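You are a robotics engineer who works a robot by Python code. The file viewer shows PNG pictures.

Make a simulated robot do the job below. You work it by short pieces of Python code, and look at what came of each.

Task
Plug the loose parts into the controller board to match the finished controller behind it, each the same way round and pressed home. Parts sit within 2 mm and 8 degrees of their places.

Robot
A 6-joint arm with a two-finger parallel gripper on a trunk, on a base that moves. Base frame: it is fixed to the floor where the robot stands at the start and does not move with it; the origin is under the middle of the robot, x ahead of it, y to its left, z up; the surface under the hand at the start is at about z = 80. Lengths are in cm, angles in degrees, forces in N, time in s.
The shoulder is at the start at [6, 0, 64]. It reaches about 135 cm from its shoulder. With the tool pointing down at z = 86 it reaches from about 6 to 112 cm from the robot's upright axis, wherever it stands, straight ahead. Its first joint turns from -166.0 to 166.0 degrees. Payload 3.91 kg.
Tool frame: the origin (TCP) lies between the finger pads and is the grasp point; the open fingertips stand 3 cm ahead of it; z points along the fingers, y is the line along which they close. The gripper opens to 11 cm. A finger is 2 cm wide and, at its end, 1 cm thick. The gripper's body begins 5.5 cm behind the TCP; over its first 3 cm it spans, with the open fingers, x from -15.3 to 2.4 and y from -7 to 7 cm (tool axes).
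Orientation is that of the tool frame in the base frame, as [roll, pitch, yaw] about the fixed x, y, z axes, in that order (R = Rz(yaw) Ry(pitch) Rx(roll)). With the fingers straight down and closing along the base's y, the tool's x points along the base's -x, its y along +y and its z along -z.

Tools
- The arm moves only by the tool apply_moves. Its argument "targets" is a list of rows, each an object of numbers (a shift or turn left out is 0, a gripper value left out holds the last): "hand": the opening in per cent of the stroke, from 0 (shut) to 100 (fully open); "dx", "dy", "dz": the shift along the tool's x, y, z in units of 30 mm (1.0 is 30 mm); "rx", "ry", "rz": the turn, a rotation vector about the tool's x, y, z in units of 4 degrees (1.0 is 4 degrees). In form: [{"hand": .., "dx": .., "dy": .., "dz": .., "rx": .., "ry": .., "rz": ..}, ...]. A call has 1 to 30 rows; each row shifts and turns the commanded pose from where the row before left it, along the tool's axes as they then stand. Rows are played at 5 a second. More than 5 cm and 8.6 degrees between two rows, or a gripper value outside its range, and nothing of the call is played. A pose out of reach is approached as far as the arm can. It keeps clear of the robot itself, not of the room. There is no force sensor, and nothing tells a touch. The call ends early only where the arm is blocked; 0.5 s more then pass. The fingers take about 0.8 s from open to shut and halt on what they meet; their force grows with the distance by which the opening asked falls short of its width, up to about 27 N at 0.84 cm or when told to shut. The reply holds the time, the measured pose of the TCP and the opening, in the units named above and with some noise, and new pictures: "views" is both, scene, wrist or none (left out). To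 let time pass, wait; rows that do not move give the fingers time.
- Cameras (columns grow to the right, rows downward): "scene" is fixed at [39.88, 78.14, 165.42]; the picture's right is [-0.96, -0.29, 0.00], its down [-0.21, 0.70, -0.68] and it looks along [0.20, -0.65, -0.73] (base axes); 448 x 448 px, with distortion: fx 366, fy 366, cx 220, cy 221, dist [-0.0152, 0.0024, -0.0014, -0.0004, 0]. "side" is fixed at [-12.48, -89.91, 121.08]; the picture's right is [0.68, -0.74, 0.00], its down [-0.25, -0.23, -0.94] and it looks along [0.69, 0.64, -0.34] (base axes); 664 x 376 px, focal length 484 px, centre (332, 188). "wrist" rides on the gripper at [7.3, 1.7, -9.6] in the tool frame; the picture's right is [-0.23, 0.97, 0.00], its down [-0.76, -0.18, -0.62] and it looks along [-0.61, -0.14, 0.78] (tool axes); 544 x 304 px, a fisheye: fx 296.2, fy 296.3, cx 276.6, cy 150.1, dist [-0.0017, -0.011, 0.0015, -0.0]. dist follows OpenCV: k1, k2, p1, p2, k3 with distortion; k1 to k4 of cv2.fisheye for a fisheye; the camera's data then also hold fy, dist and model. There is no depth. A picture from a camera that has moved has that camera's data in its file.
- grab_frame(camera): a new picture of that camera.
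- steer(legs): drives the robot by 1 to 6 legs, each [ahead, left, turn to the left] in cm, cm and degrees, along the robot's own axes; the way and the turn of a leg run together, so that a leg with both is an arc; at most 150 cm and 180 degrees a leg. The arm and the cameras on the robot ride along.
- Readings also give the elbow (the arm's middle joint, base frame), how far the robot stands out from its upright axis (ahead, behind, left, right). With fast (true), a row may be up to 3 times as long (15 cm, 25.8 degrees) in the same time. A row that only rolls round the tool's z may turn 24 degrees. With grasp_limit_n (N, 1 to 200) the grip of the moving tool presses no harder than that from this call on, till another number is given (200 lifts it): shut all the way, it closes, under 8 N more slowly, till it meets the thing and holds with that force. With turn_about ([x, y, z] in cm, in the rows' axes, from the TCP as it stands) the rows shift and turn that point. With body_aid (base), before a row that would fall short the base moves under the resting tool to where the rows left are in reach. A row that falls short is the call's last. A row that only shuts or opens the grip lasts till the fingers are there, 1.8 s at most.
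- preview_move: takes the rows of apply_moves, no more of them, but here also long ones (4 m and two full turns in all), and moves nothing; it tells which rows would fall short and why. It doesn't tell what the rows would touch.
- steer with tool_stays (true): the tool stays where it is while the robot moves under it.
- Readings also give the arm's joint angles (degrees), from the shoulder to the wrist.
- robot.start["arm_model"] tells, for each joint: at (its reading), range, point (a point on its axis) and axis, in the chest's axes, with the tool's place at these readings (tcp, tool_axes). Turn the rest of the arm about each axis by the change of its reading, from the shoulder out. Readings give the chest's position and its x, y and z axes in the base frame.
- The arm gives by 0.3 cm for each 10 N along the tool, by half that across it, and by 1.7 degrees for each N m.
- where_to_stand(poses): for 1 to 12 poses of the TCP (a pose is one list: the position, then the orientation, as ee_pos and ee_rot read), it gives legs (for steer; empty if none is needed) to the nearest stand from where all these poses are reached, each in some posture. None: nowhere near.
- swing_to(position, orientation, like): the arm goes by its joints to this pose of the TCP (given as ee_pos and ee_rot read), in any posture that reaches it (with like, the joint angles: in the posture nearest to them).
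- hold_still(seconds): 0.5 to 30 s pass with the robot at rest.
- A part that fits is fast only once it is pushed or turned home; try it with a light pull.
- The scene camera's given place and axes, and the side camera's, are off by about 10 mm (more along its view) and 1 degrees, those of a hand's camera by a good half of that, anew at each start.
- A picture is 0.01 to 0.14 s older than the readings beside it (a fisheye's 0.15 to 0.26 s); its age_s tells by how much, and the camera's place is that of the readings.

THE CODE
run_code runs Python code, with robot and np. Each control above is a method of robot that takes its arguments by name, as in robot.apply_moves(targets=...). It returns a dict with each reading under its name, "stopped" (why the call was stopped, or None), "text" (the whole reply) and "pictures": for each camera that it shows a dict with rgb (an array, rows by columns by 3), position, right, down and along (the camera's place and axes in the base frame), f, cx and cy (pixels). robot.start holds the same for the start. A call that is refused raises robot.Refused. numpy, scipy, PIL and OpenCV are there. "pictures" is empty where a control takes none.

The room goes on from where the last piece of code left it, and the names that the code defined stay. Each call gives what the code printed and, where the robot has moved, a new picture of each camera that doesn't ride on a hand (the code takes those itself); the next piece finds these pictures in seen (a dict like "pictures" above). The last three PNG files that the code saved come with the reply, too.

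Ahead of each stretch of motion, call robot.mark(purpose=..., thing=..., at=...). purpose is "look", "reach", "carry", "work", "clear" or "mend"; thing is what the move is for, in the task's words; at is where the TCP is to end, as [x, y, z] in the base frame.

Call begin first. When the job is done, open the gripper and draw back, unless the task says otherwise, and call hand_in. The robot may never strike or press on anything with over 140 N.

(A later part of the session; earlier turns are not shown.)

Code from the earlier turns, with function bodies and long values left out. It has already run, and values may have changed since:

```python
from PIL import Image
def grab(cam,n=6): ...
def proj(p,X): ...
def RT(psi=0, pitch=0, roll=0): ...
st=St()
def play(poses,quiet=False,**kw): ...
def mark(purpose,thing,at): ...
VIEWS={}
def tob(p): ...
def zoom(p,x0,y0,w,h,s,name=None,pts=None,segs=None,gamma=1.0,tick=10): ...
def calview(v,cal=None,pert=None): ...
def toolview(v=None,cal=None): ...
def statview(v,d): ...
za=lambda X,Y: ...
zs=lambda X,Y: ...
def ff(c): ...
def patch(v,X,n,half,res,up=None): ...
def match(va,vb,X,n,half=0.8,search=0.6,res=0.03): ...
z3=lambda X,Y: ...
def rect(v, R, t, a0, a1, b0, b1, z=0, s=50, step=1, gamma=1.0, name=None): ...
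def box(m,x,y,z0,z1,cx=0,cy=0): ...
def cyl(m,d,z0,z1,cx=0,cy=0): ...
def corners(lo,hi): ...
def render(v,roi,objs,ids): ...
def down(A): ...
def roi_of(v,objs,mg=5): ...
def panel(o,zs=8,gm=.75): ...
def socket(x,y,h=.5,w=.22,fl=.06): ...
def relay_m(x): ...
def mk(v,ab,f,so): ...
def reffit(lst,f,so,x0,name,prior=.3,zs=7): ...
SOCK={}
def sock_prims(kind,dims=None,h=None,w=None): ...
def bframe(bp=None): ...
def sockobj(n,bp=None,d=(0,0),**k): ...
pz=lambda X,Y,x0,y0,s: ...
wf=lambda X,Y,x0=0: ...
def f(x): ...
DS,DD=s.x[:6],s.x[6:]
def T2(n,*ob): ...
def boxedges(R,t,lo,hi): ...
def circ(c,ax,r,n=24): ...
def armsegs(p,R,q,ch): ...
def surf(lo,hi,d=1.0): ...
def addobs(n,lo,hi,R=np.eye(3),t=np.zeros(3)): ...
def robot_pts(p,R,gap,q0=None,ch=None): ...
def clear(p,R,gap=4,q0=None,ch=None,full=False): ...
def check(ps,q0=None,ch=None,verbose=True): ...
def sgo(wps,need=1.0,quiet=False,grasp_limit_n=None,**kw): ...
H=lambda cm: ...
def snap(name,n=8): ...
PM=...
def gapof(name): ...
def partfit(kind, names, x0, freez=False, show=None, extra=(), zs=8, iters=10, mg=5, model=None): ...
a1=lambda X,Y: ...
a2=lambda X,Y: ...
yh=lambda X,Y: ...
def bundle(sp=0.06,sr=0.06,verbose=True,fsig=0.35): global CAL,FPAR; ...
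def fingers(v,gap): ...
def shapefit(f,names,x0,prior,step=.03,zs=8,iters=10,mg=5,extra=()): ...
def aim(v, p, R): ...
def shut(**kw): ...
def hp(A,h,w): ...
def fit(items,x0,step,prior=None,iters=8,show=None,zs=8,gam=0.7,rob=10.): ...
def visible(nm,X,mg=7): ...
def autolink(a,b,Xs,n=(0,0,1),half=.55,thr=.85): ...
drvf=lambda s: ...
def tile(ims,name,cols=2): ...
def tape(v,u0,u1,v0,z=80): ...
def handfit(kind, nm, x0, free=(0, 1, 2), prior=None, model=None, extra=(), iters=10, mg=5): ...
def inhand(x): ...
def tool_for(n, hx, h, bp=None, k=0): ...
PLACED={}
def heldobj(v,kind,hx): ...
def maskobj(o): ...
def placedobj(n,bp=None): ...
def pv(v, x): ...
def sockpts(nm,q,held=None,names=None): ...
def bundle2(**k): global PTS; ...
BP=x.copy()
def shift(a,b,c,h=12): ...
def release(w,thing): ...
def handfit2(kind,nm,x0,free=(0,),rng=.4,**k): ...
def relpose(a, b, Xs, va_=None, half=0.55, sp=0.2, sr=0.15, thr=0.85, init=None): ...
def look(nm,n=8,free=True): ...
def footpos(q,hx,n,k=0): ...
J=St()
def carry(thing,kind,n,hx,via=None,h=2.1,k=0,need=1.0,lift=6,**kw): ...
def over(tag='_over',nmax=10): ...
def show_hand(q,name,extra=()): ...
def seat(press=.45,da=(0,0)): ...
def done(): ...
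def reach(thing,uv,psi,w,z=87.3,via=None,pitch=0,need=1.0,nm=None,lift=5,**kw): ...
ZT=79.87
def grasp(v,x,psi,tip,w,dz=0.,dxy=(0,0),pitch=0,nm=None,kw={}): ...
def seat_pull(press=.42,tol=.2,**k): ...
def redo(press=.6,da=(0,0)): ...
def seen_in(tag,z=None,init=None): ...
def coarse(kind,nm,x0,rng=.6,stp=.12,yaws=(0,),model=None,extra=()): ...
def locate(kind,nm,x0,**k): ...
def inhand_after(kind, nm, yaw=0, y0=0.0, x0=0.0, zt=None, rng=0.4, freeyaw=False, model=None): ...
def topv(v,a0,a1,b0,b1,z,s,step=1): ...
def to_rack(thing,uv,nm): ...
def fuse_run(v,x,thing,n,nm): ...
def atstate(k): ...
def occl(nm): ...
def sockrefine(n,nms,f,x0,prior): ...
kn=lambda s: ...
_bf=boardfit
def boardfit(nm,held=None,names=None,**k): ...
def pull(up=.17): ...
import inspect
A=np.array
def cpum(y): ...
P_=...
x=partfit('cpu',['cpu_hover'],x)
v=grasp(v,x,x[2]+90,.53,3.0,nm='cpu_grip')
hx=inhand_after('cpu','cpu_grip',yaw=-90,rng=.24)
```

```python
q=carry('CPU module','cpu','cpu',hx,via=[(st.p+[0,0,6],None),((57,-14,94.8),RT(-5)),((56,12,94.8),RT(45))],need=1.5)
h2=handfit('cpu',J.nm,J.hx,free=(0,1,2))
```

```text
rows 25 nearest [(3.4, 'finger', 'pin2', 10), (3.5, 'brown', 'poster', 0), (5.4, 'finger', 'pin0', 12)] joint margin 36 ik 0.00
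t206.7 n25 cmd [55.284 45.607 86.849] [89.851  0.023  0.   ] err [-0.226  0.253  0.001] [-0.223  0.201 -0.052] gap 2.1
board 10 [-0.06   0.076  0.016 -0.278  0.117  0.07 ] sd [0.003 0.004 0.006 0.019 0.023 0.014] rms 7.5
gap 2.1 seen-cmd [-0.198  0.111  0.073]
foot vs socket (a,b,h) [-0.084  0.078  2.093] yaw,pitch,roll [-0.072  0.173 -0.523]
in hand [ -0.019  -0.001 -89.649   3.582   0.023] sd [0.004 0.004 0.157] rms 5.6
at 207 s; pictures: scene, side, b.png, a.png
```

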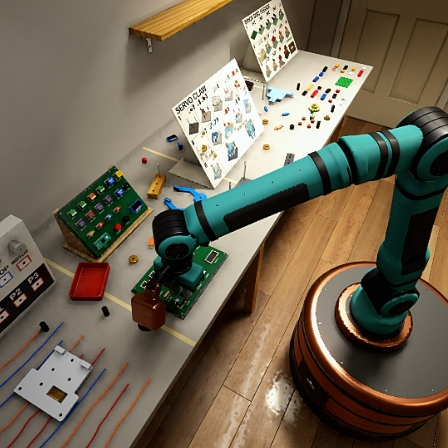

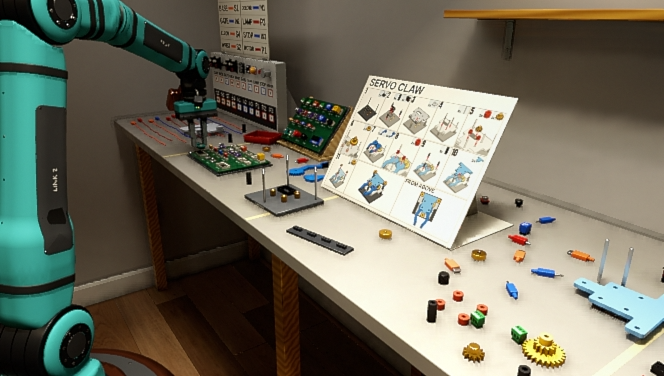

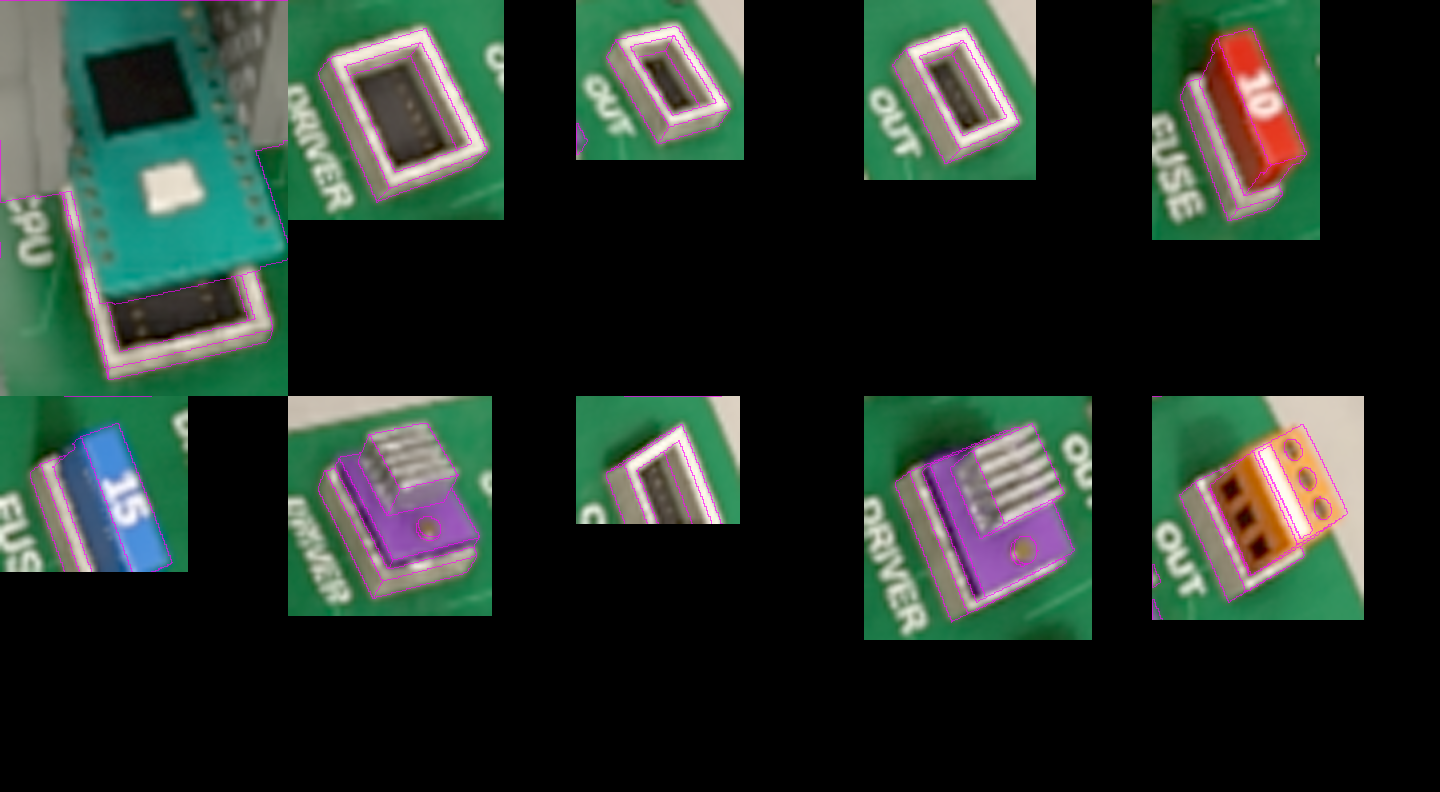

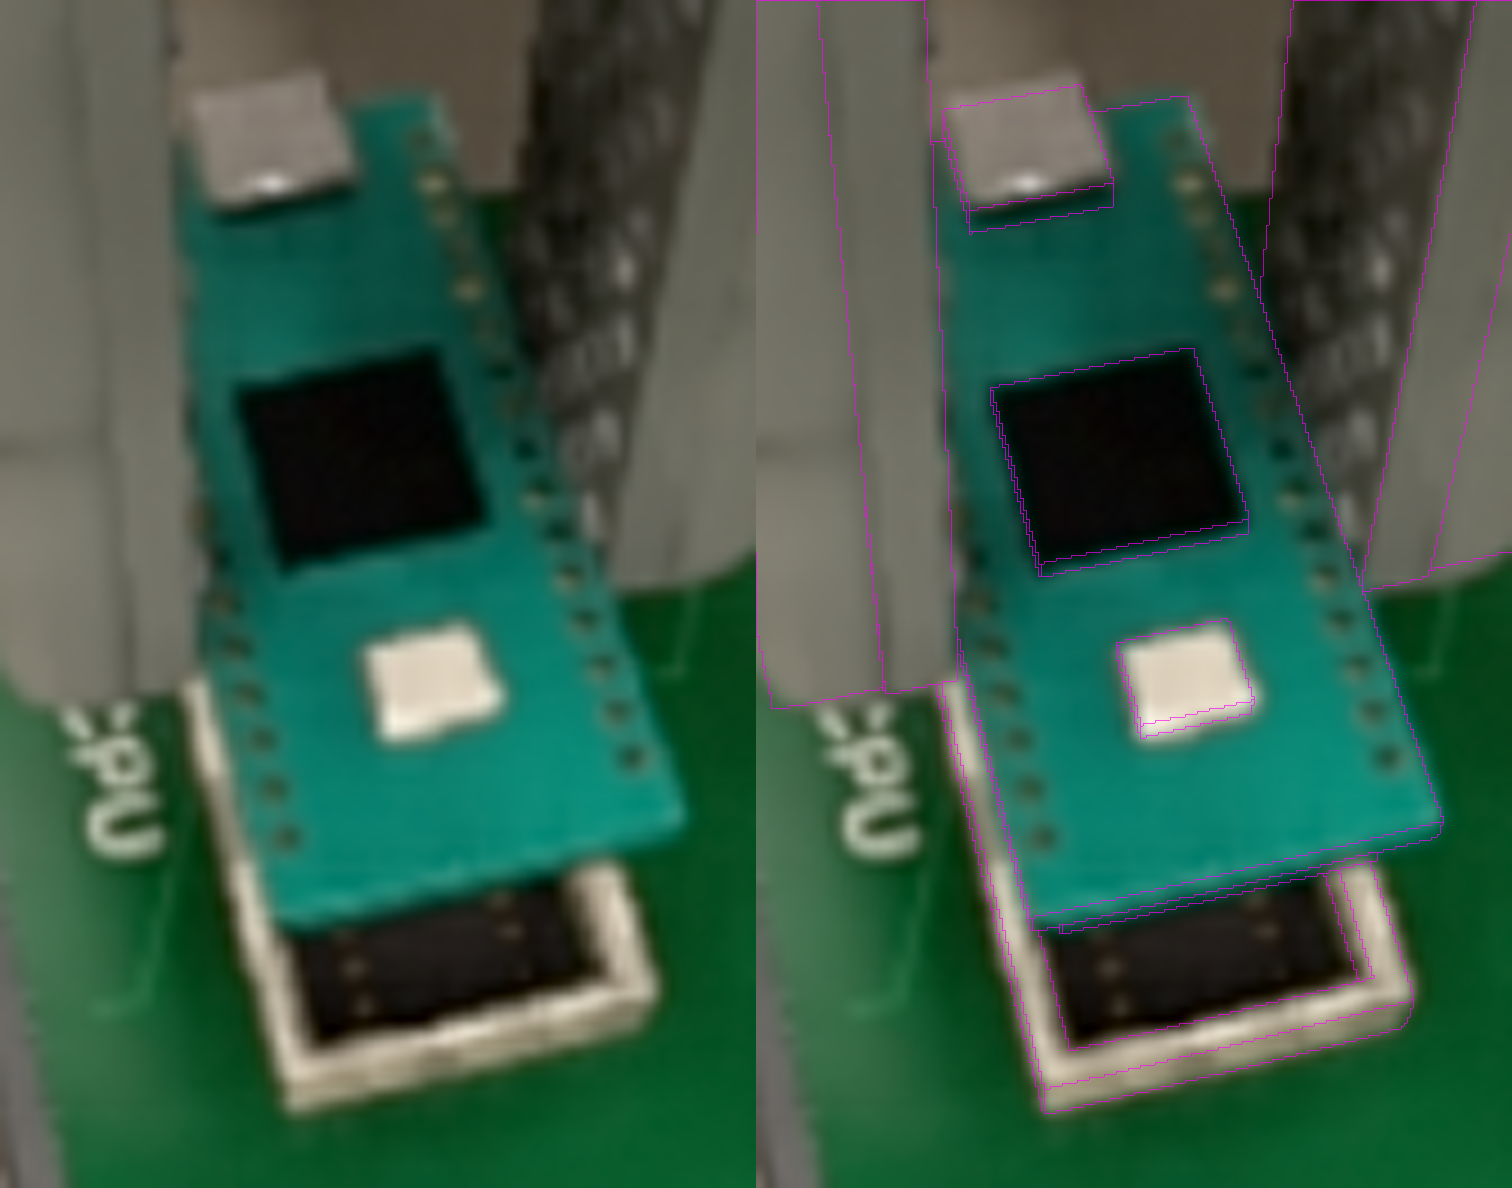

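```python
J.hx[2]=-89.8
seat_pull(.5)
```

```text
t209.1 n8 cmd [55.357 45.496 84.286] [89.722  0.546  0.173] err [-0.177  0.226  0.774] [-0.046  0.074 -0.023] gap 2.1
foot vs socket (a,b,h) [-0.019 -0.027  0.117] yaw,pitch,roll [ 0.147  0.102 -0.045]
give [-0.013 -0.024  0.587] by readings 0.60 rms 7.6 gap 2.1 tool over board 3.699
foot vs socket (a,b,h) [ 0.003 -0.05   0.248] yaw,pitch,roll [0.145 0.16  0.1  ]
give [ 0.013 -0.056 -0.039] by readings -0.03 rms 7.6 gap 2.1 tool over board 3.830
rose by 0.131 picture shift [-1.62  0.5 ]
at 211 s; pictures: scene, side, a.png, c.png
```

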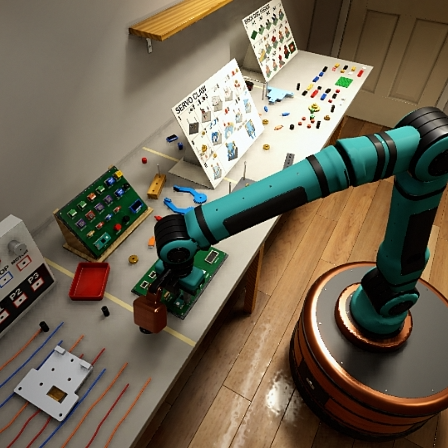

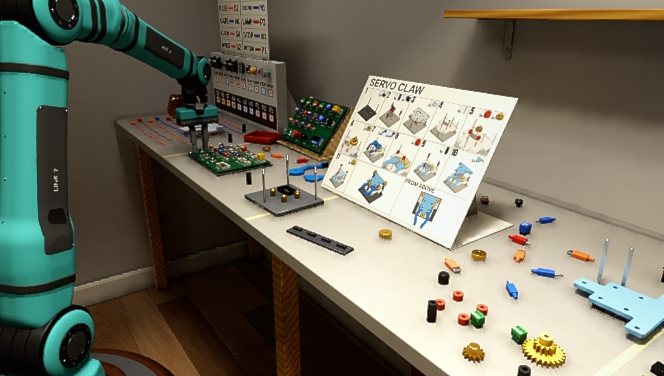

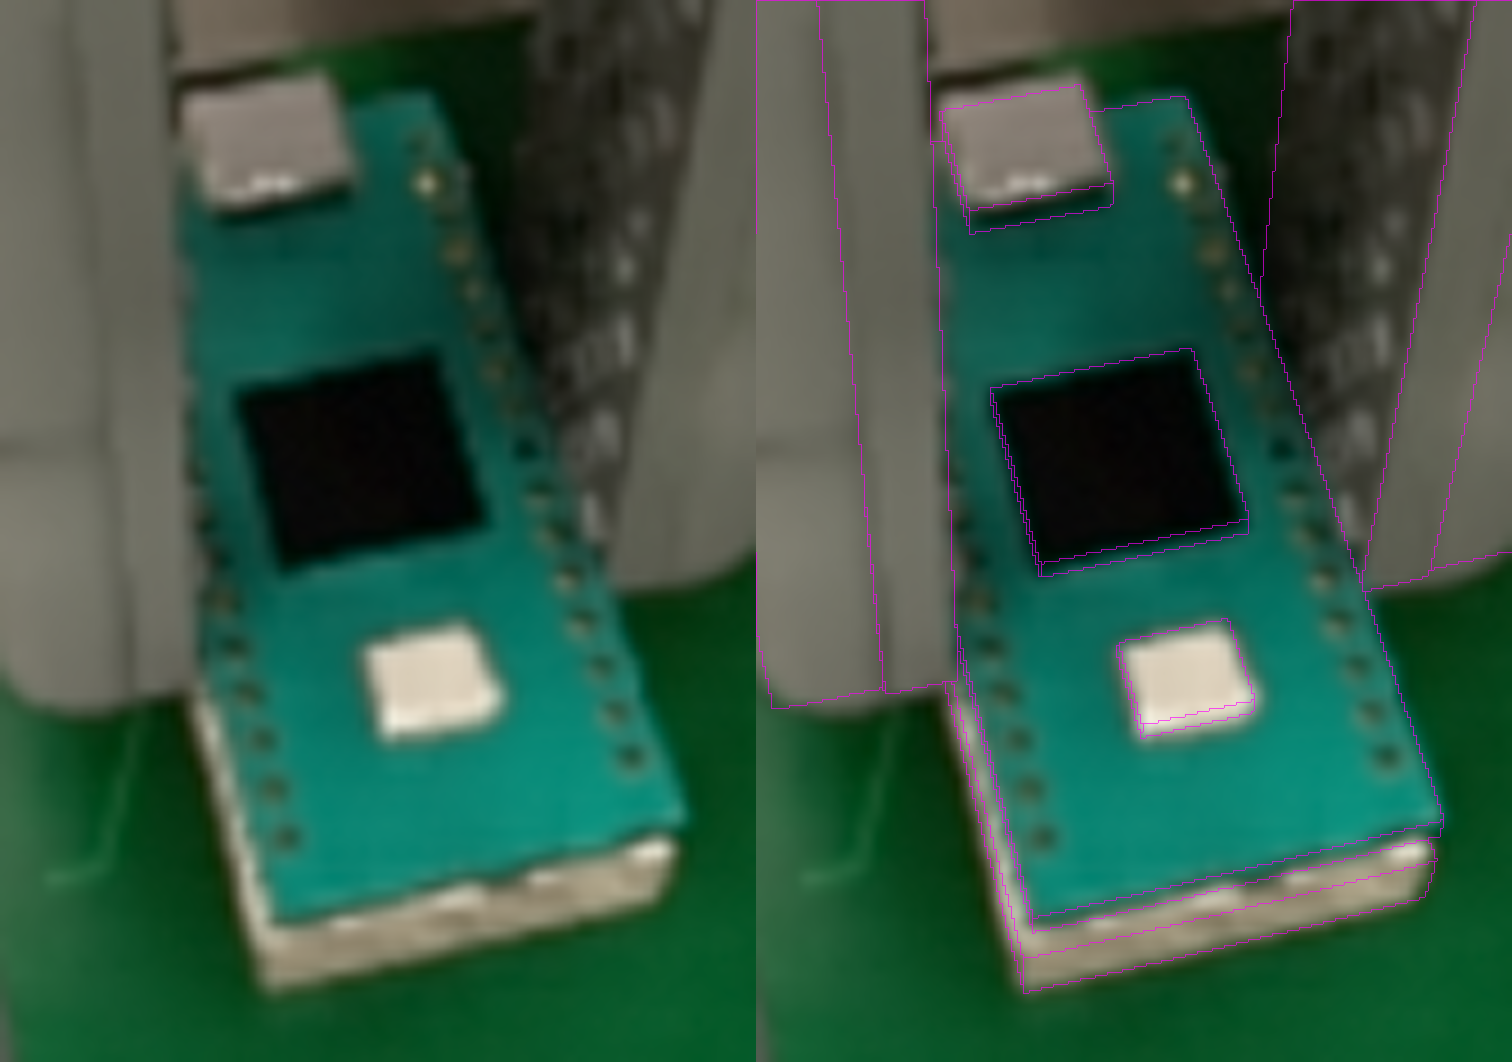

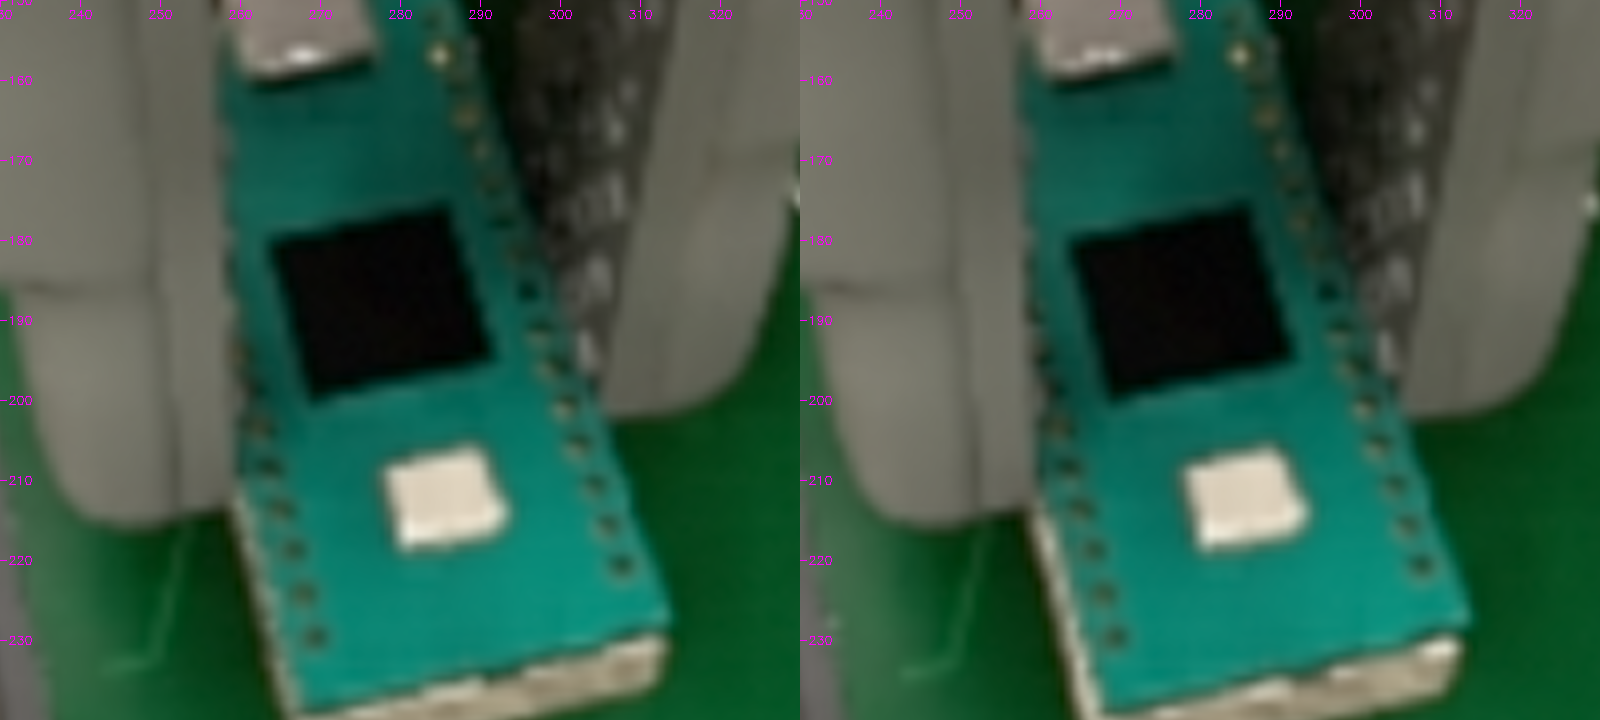

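```python
def toppress(q,n,top,press,w,thing,off=(0,0),lower=0.):
    # let go, shut the fingers above the part and press on its top (top = height over the board when home)
    Rb_,tb=bframe();c=tb+Rb_@[SOCK[n][0]+off[0],SOCK[n][1]+off[1],top]
    p=c-st.R@[0,0,3]-(J.q['tp']-VIEWS[J.nm]['cmd'][0]);mark('work',thing,p)
    p0=st.p-[0,0,lower];R=st.R
    ps=([(p0,R,st.hand)] if lower else [])+[(p0,R,H(w)),(p0,R,H(w))]
    up=np.r_[p[:2],p[2]+.75]
    ps+=[(np.r_[p0[:2],(p0[2]+up[2])/2],R,H(w)),(up,R,H(w)),(up,R,H(w/2)),(up,R,0.)]
    ps+=[(p+[0,0,h],R,0.) for h in (.5,.25,0,-press/3,-press*2/3,-press)]
    play(ps);J.top=p
    v=look(n+'_top',free=False);return v
v=toppress(J.q,'cpu',.98,.65,2.7,'CPU module',lower=.1)
Rb_,tb=bframe()
PLACED['cpu']=('cpu',0)
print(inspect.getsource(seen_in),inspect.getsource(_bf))
tile([zoom(VIEWS['cpu_top'],230,140,110,120,8,gamma=.7)],'c.png')
```

```text
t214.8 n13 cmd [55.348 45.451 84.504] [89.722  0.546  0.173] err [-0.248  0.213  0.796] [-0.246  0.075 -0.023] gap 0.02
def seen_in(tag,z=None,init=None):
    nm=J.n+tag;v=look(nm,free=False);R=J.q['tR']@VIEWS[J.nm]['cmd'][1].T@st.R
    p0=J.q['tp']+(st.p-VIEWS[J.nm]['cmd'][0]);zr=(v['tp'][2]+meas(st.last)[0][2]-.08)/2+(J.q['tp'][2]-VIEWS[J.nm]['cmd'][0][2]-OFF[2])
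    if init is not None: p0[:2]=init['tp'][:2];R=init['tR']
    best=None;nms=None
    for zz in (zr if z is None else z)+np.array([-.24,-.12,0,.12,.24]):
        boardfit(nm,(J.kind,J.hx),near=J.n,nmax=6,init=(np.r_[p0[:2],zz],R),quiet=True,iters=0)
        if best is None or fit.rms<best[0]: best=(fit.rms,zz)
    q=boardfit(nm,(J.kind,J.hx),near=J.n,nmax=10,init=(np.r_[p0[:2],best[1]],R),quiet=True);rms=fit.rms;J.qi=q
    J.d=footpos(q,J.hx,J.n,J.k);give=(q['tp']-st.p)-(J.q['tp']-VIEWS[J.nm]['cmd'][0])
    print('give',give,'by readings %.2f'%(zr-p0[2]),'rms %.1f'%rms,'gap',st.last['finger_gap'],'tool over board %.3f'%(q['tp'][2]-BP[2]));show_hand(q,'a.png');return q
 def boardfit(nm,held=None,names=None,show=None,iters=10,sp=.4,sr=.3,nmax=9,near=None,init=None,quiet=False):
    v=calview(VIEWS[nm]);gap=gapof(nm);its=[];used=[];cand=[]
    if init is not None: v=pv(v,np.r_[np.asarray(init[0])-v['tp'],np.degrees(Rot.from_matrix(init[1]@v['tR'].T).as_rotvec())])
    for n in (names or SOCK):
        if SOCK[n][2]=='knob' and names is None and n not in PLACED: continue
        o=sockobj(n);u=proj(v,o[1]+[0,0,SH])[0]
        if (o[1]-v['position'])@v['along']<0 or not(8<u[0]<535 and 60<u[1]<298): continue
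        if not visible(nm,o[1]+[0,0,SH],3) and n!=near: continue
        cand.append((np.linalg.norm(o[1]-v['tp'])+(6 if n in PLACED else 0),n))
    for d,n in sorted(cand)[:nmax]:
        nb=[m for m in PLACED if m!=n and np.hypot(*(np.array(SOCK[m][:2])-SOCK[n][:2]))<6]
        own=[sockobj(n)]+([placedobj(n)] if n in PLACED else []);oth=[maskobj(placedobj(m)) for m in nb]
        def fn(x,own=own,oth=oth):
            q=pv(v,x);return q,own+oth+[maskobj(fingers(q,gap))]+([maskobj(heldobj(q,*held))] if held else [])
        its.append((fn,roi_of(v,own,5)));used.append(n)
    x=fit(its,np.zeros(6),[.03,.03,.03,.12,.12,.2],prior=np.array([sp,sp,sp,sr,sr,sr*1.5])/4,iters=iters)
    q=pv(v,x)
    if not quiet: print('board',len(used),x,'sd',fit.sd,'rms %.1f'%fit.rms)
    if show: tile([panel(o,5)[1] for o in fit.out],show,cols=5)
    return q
at 215 s; pictures: scene, side, c.png
```

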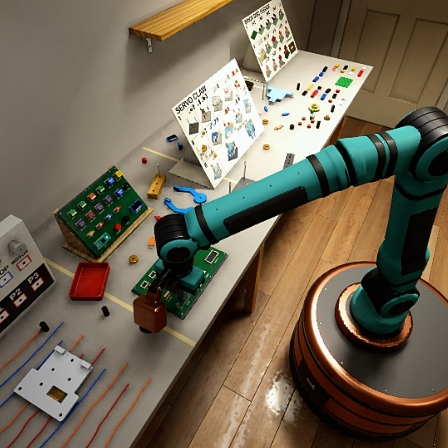

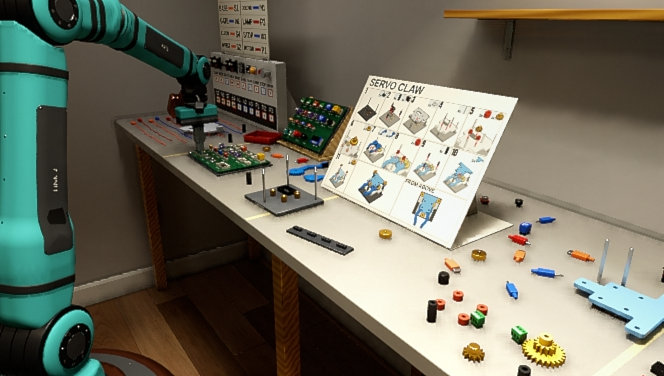

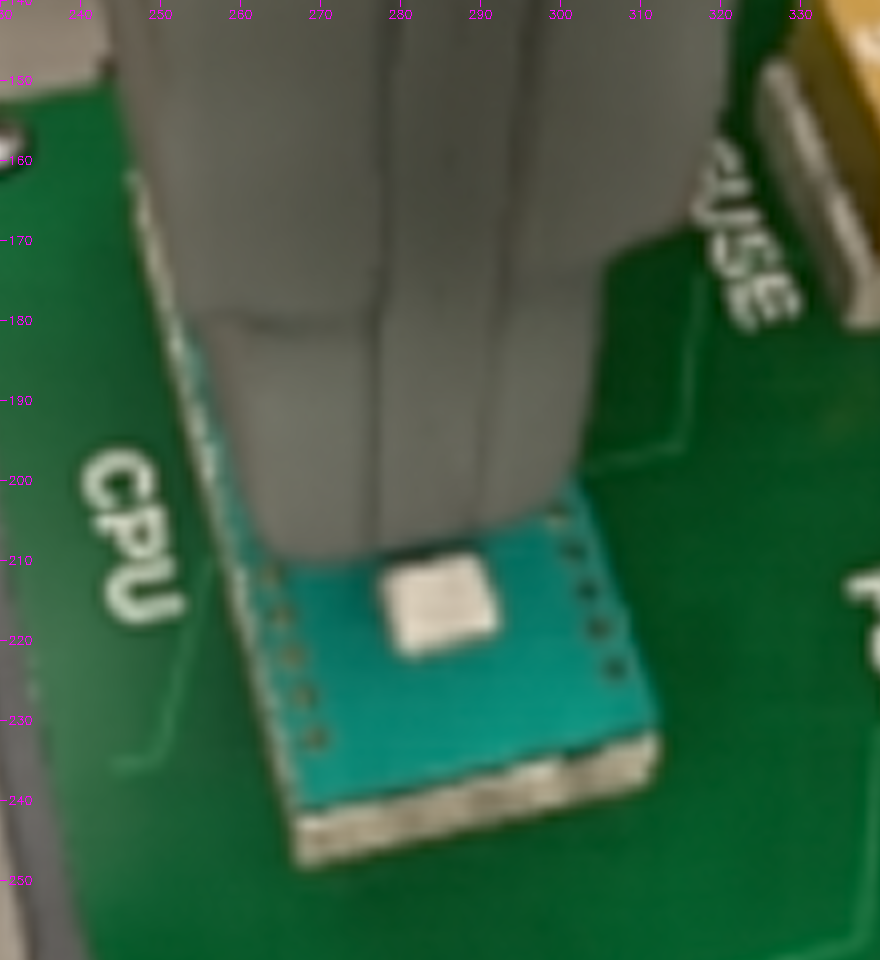

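```python
def edgepull(n,kind,tz,w,hx,lim=12):
    # from the top press: open over the part, take it by its edges with the tool tz over the board, pull lightly
    p=J.top;R=st.R;g=np.r_[p[:2],BP[2]+tz-(J.q['tp']-VIEWS[J.nm]['cmd'][0])[2]];mark('work',J.thing,g)
    up=p+[0,0,.3]
    play([(p-[0,0,.2],R,0.),(up,R,0.),(up,R,H(w)),(up,R,H(w)),((up+g)/2,R,H(w)),(g,R,H(w))],quiet=True)
    play([(g,R,0.)],grasp_limit_n=lim)
    J.hx=np.array(hx,float);PLACED.pop(n,None);seen_in('_in')
edgepull('cpu','cpu',3.74,2.9,[J.hx[0],0,-90,3.71,J.hx[4]])
tile([zoom(VIEWS['cpu_in'],230,140,110,120,8,gamma=.7)],'c.png')
```

```text
t218.1 n1 cmd [55.348 45.451 84.914] [89.722  0.546  0.173] err [-0.174  0.106  0.206] [-0.145  0.174 -0.022] gap 2.17
foot vs socket (a,b,h) [-0.018 -0.02   0.066] yaw,pitch,roll [-0.05   0.181  0.105]
give [0.003 0.018 0.036] by readings 0.01 rms 7.5 gap 2.17 tool over board 3.776
at 219 s; pictures: scene, side, a.png, c.png
```

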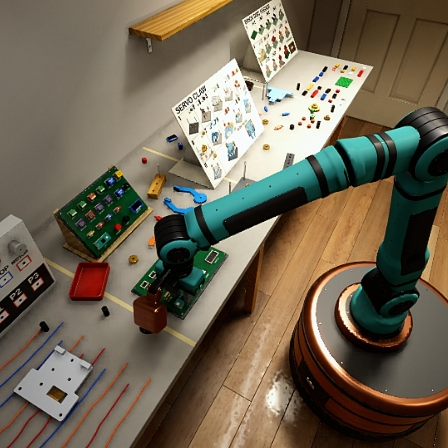

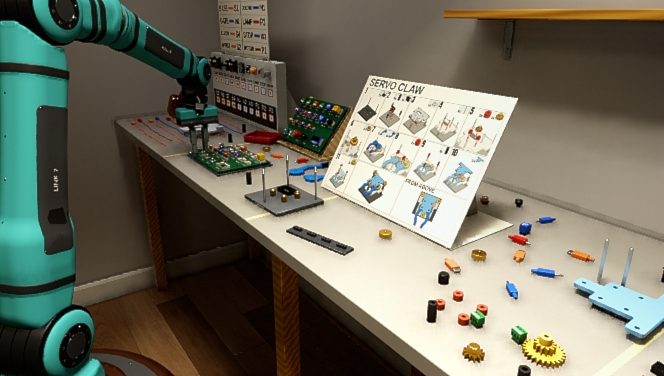

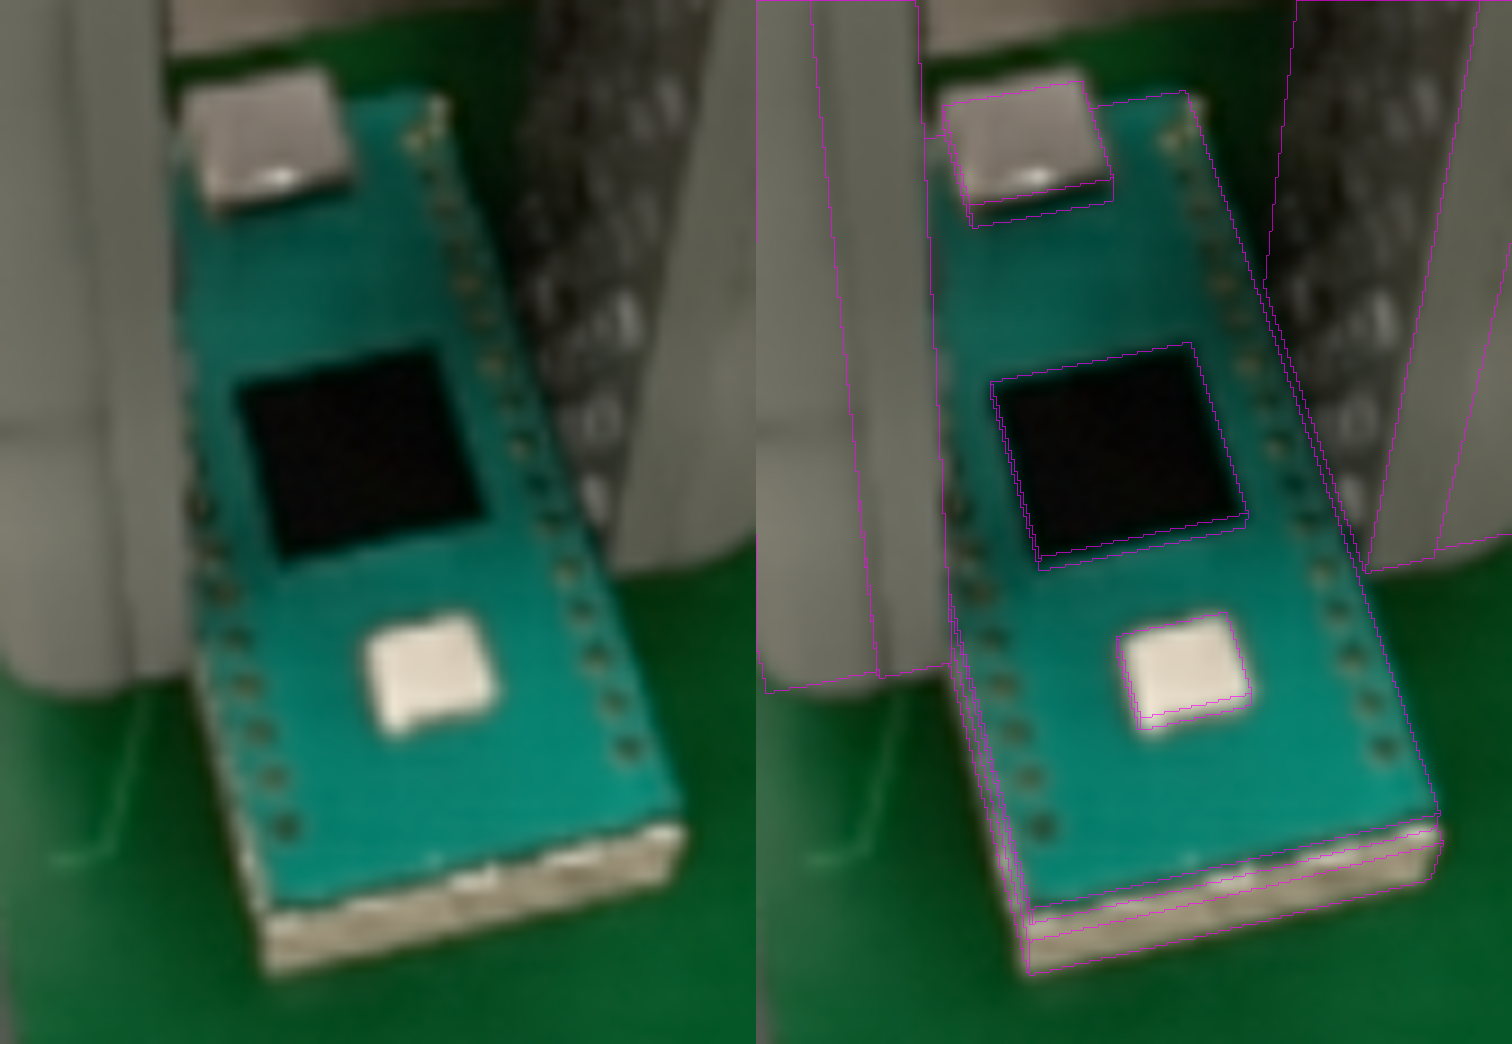

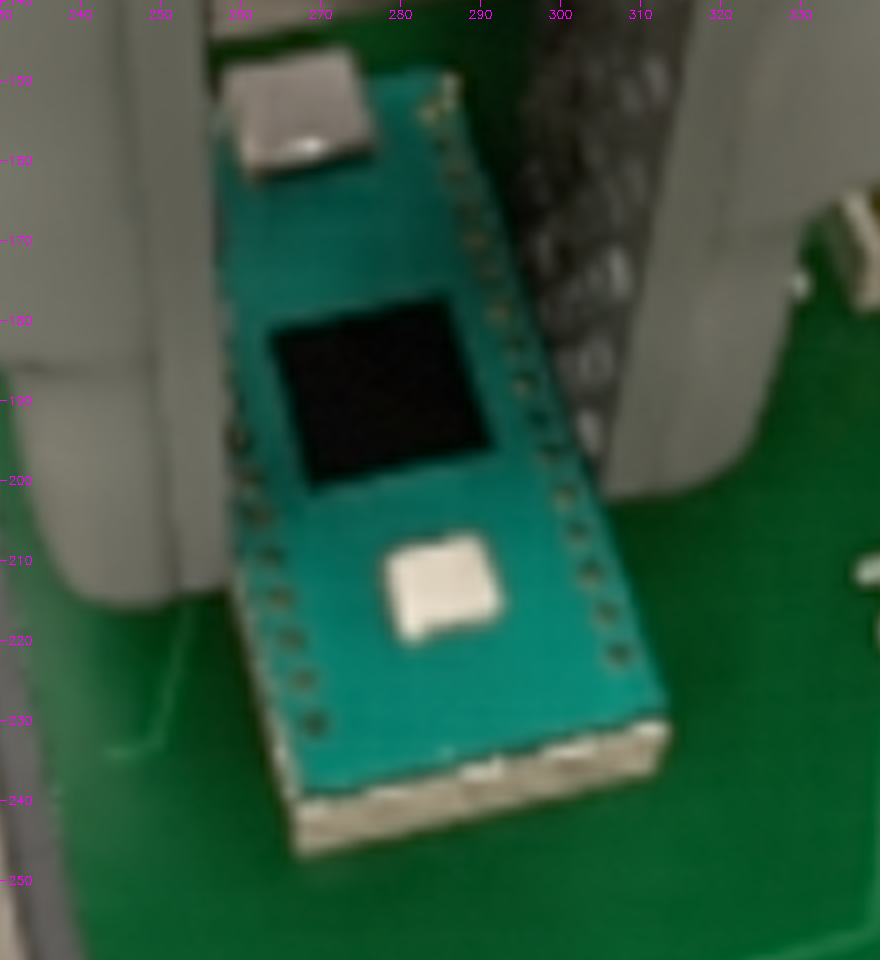

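```python
pull(.15)
print(shift('cpu_in','cpu_pull',(285,213),8),shift('cpu_in','cpu_pull',(278,189),14))
```

```text
foot vs socket (a,b,h) [-0.022 -0.025  0.079] yaw,pitch,roll [-0.021  0.251  0.12 ]
give [ 0.003  0.012 -0.137] by readings -0.17 rms 7.5 gap 2.17 tool over board 3.789
rose by 0.013 picture shift [0. 0.]
(np.float64(0.0), np.float64(0.0), 1.0) (np.float64(0.0), np.float64(0.0), 1.0)
at 220 s; pictures: scene, side, a.png, c.png
```

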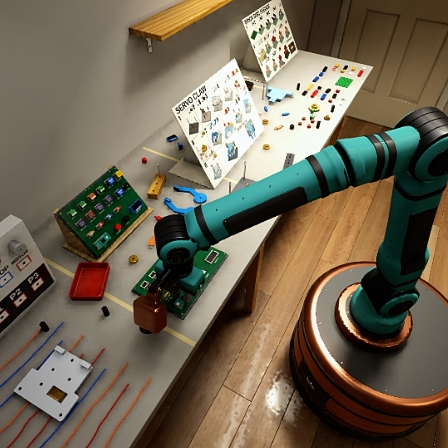

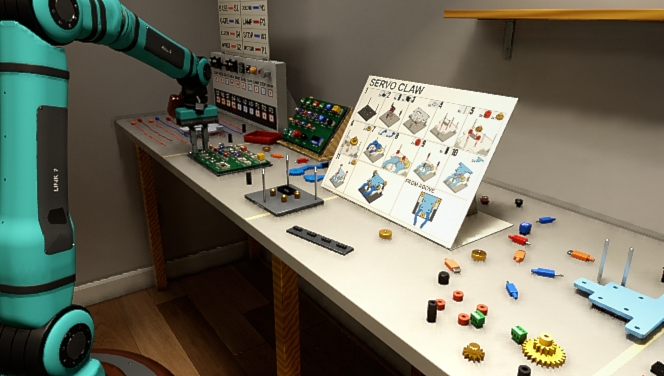

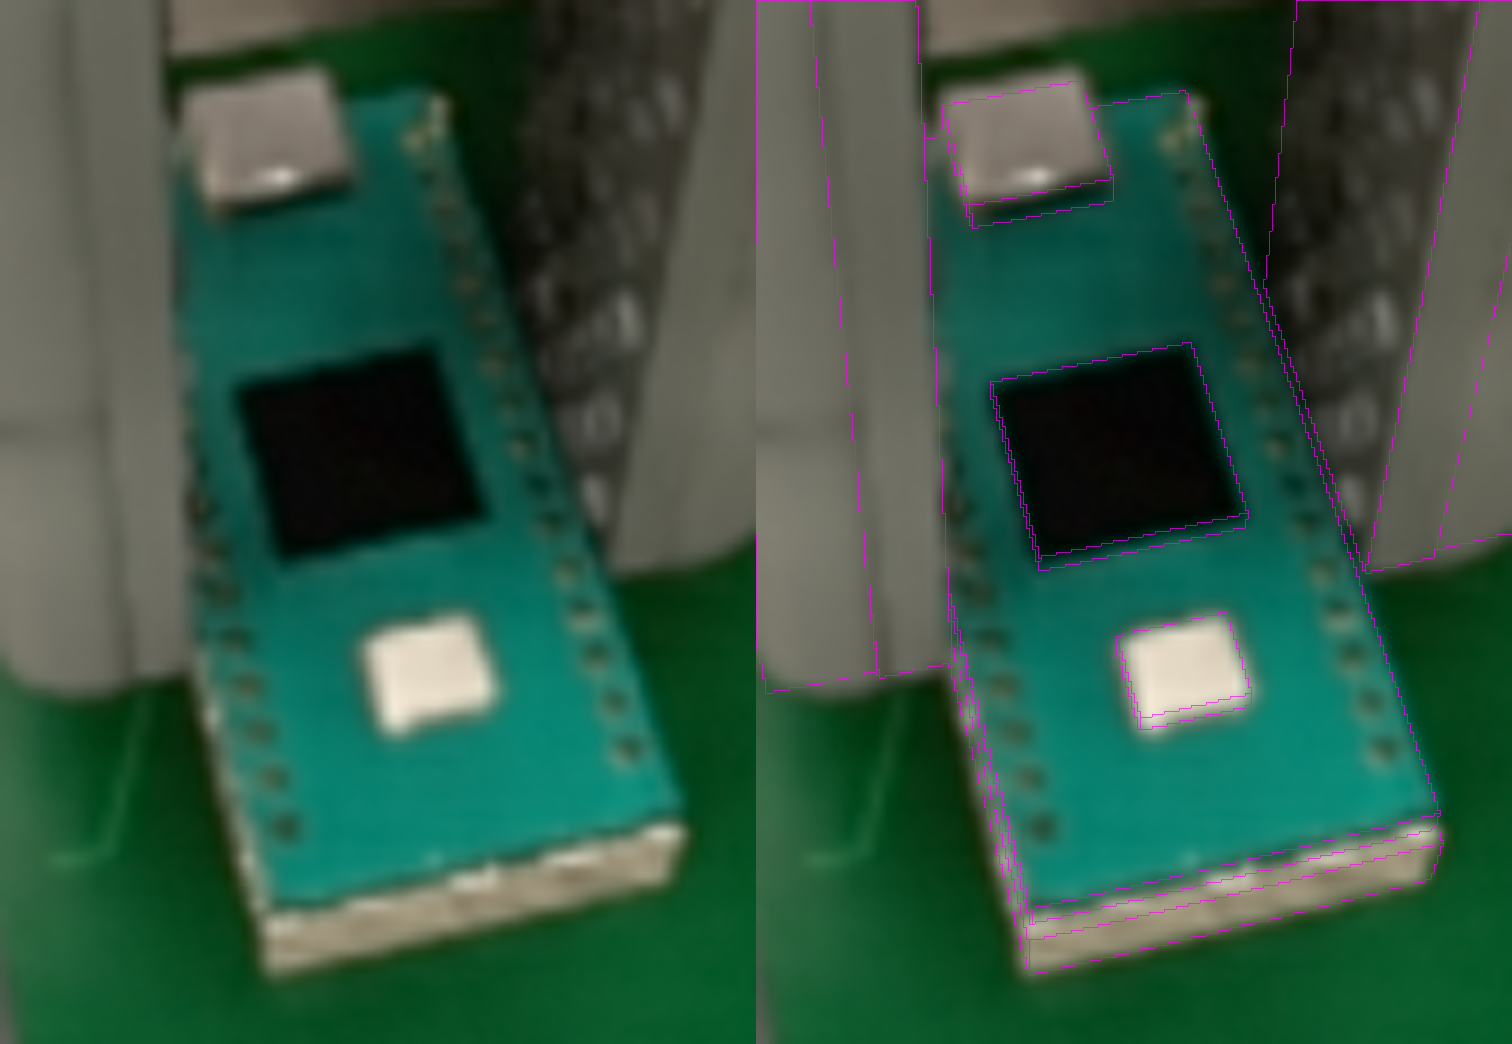

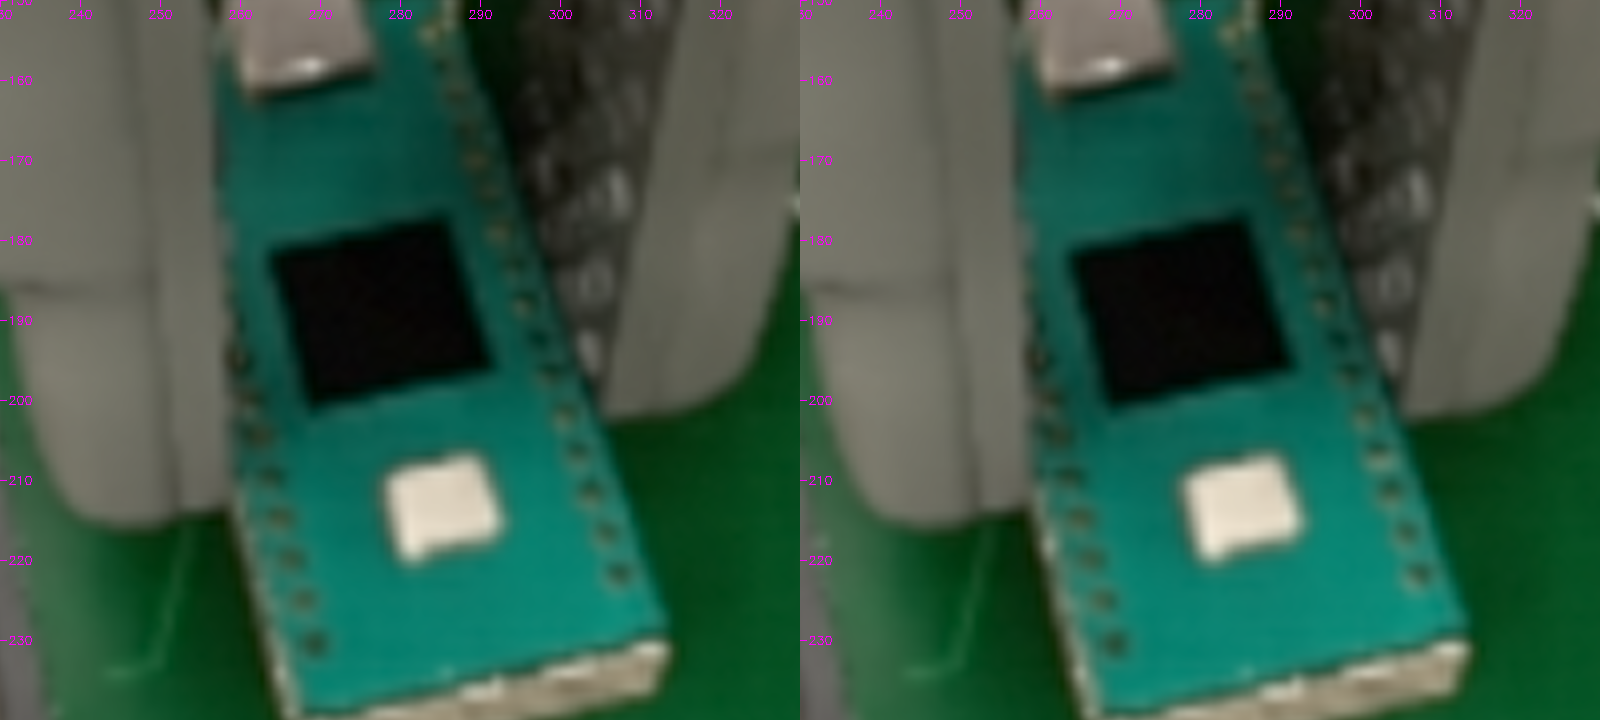

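```python
done()
v=reach('black knob',(60.9,-45.3),90,3.0,z=86.8,via=[(st.p+[0,0,6],None),((56.5,14,94),RT(90),H(3.0)),((57.5,-20,94),RT(90))],nm='kb_hover',need=1.5,grasp_limit_n=200)
x=locate('knob','kb_hover',[60.9,-45.3,0,ZT],rng=.48)
Image.fromarray(np.clip(v['rgb'],0,255).astype(np.uint8)).resize((1632,912)).save('a.png')
c=proj(v,[x[0],x[1],ZT+1])[0];tile([zoom(v,int(c[0])-35,int(c[1])-35,70,70,12,gamma=.45)],'c.png')
```

```text
rows 27 nearest [(2.4, 'finger', 'pin2', 12), (3.5, 'finger', 'pin0', 11), (3.7, 'finger', 'pin1', 13)] joint margin 35 ik 0.00
t227.0 n27 cmd [ 61.025 -45.3    86.72 ] [90. -0.  0.] err [0.056 0.204 0.19 ] [0.  0.2 0. ] gap 2.96
knob [ 60.905 -45.54    0.     79.87 ] sd [ 0.005  0.005 20.   ] rms 4.4
at 228 s; pictures: scene, side, b.png, a.png, c.png
```

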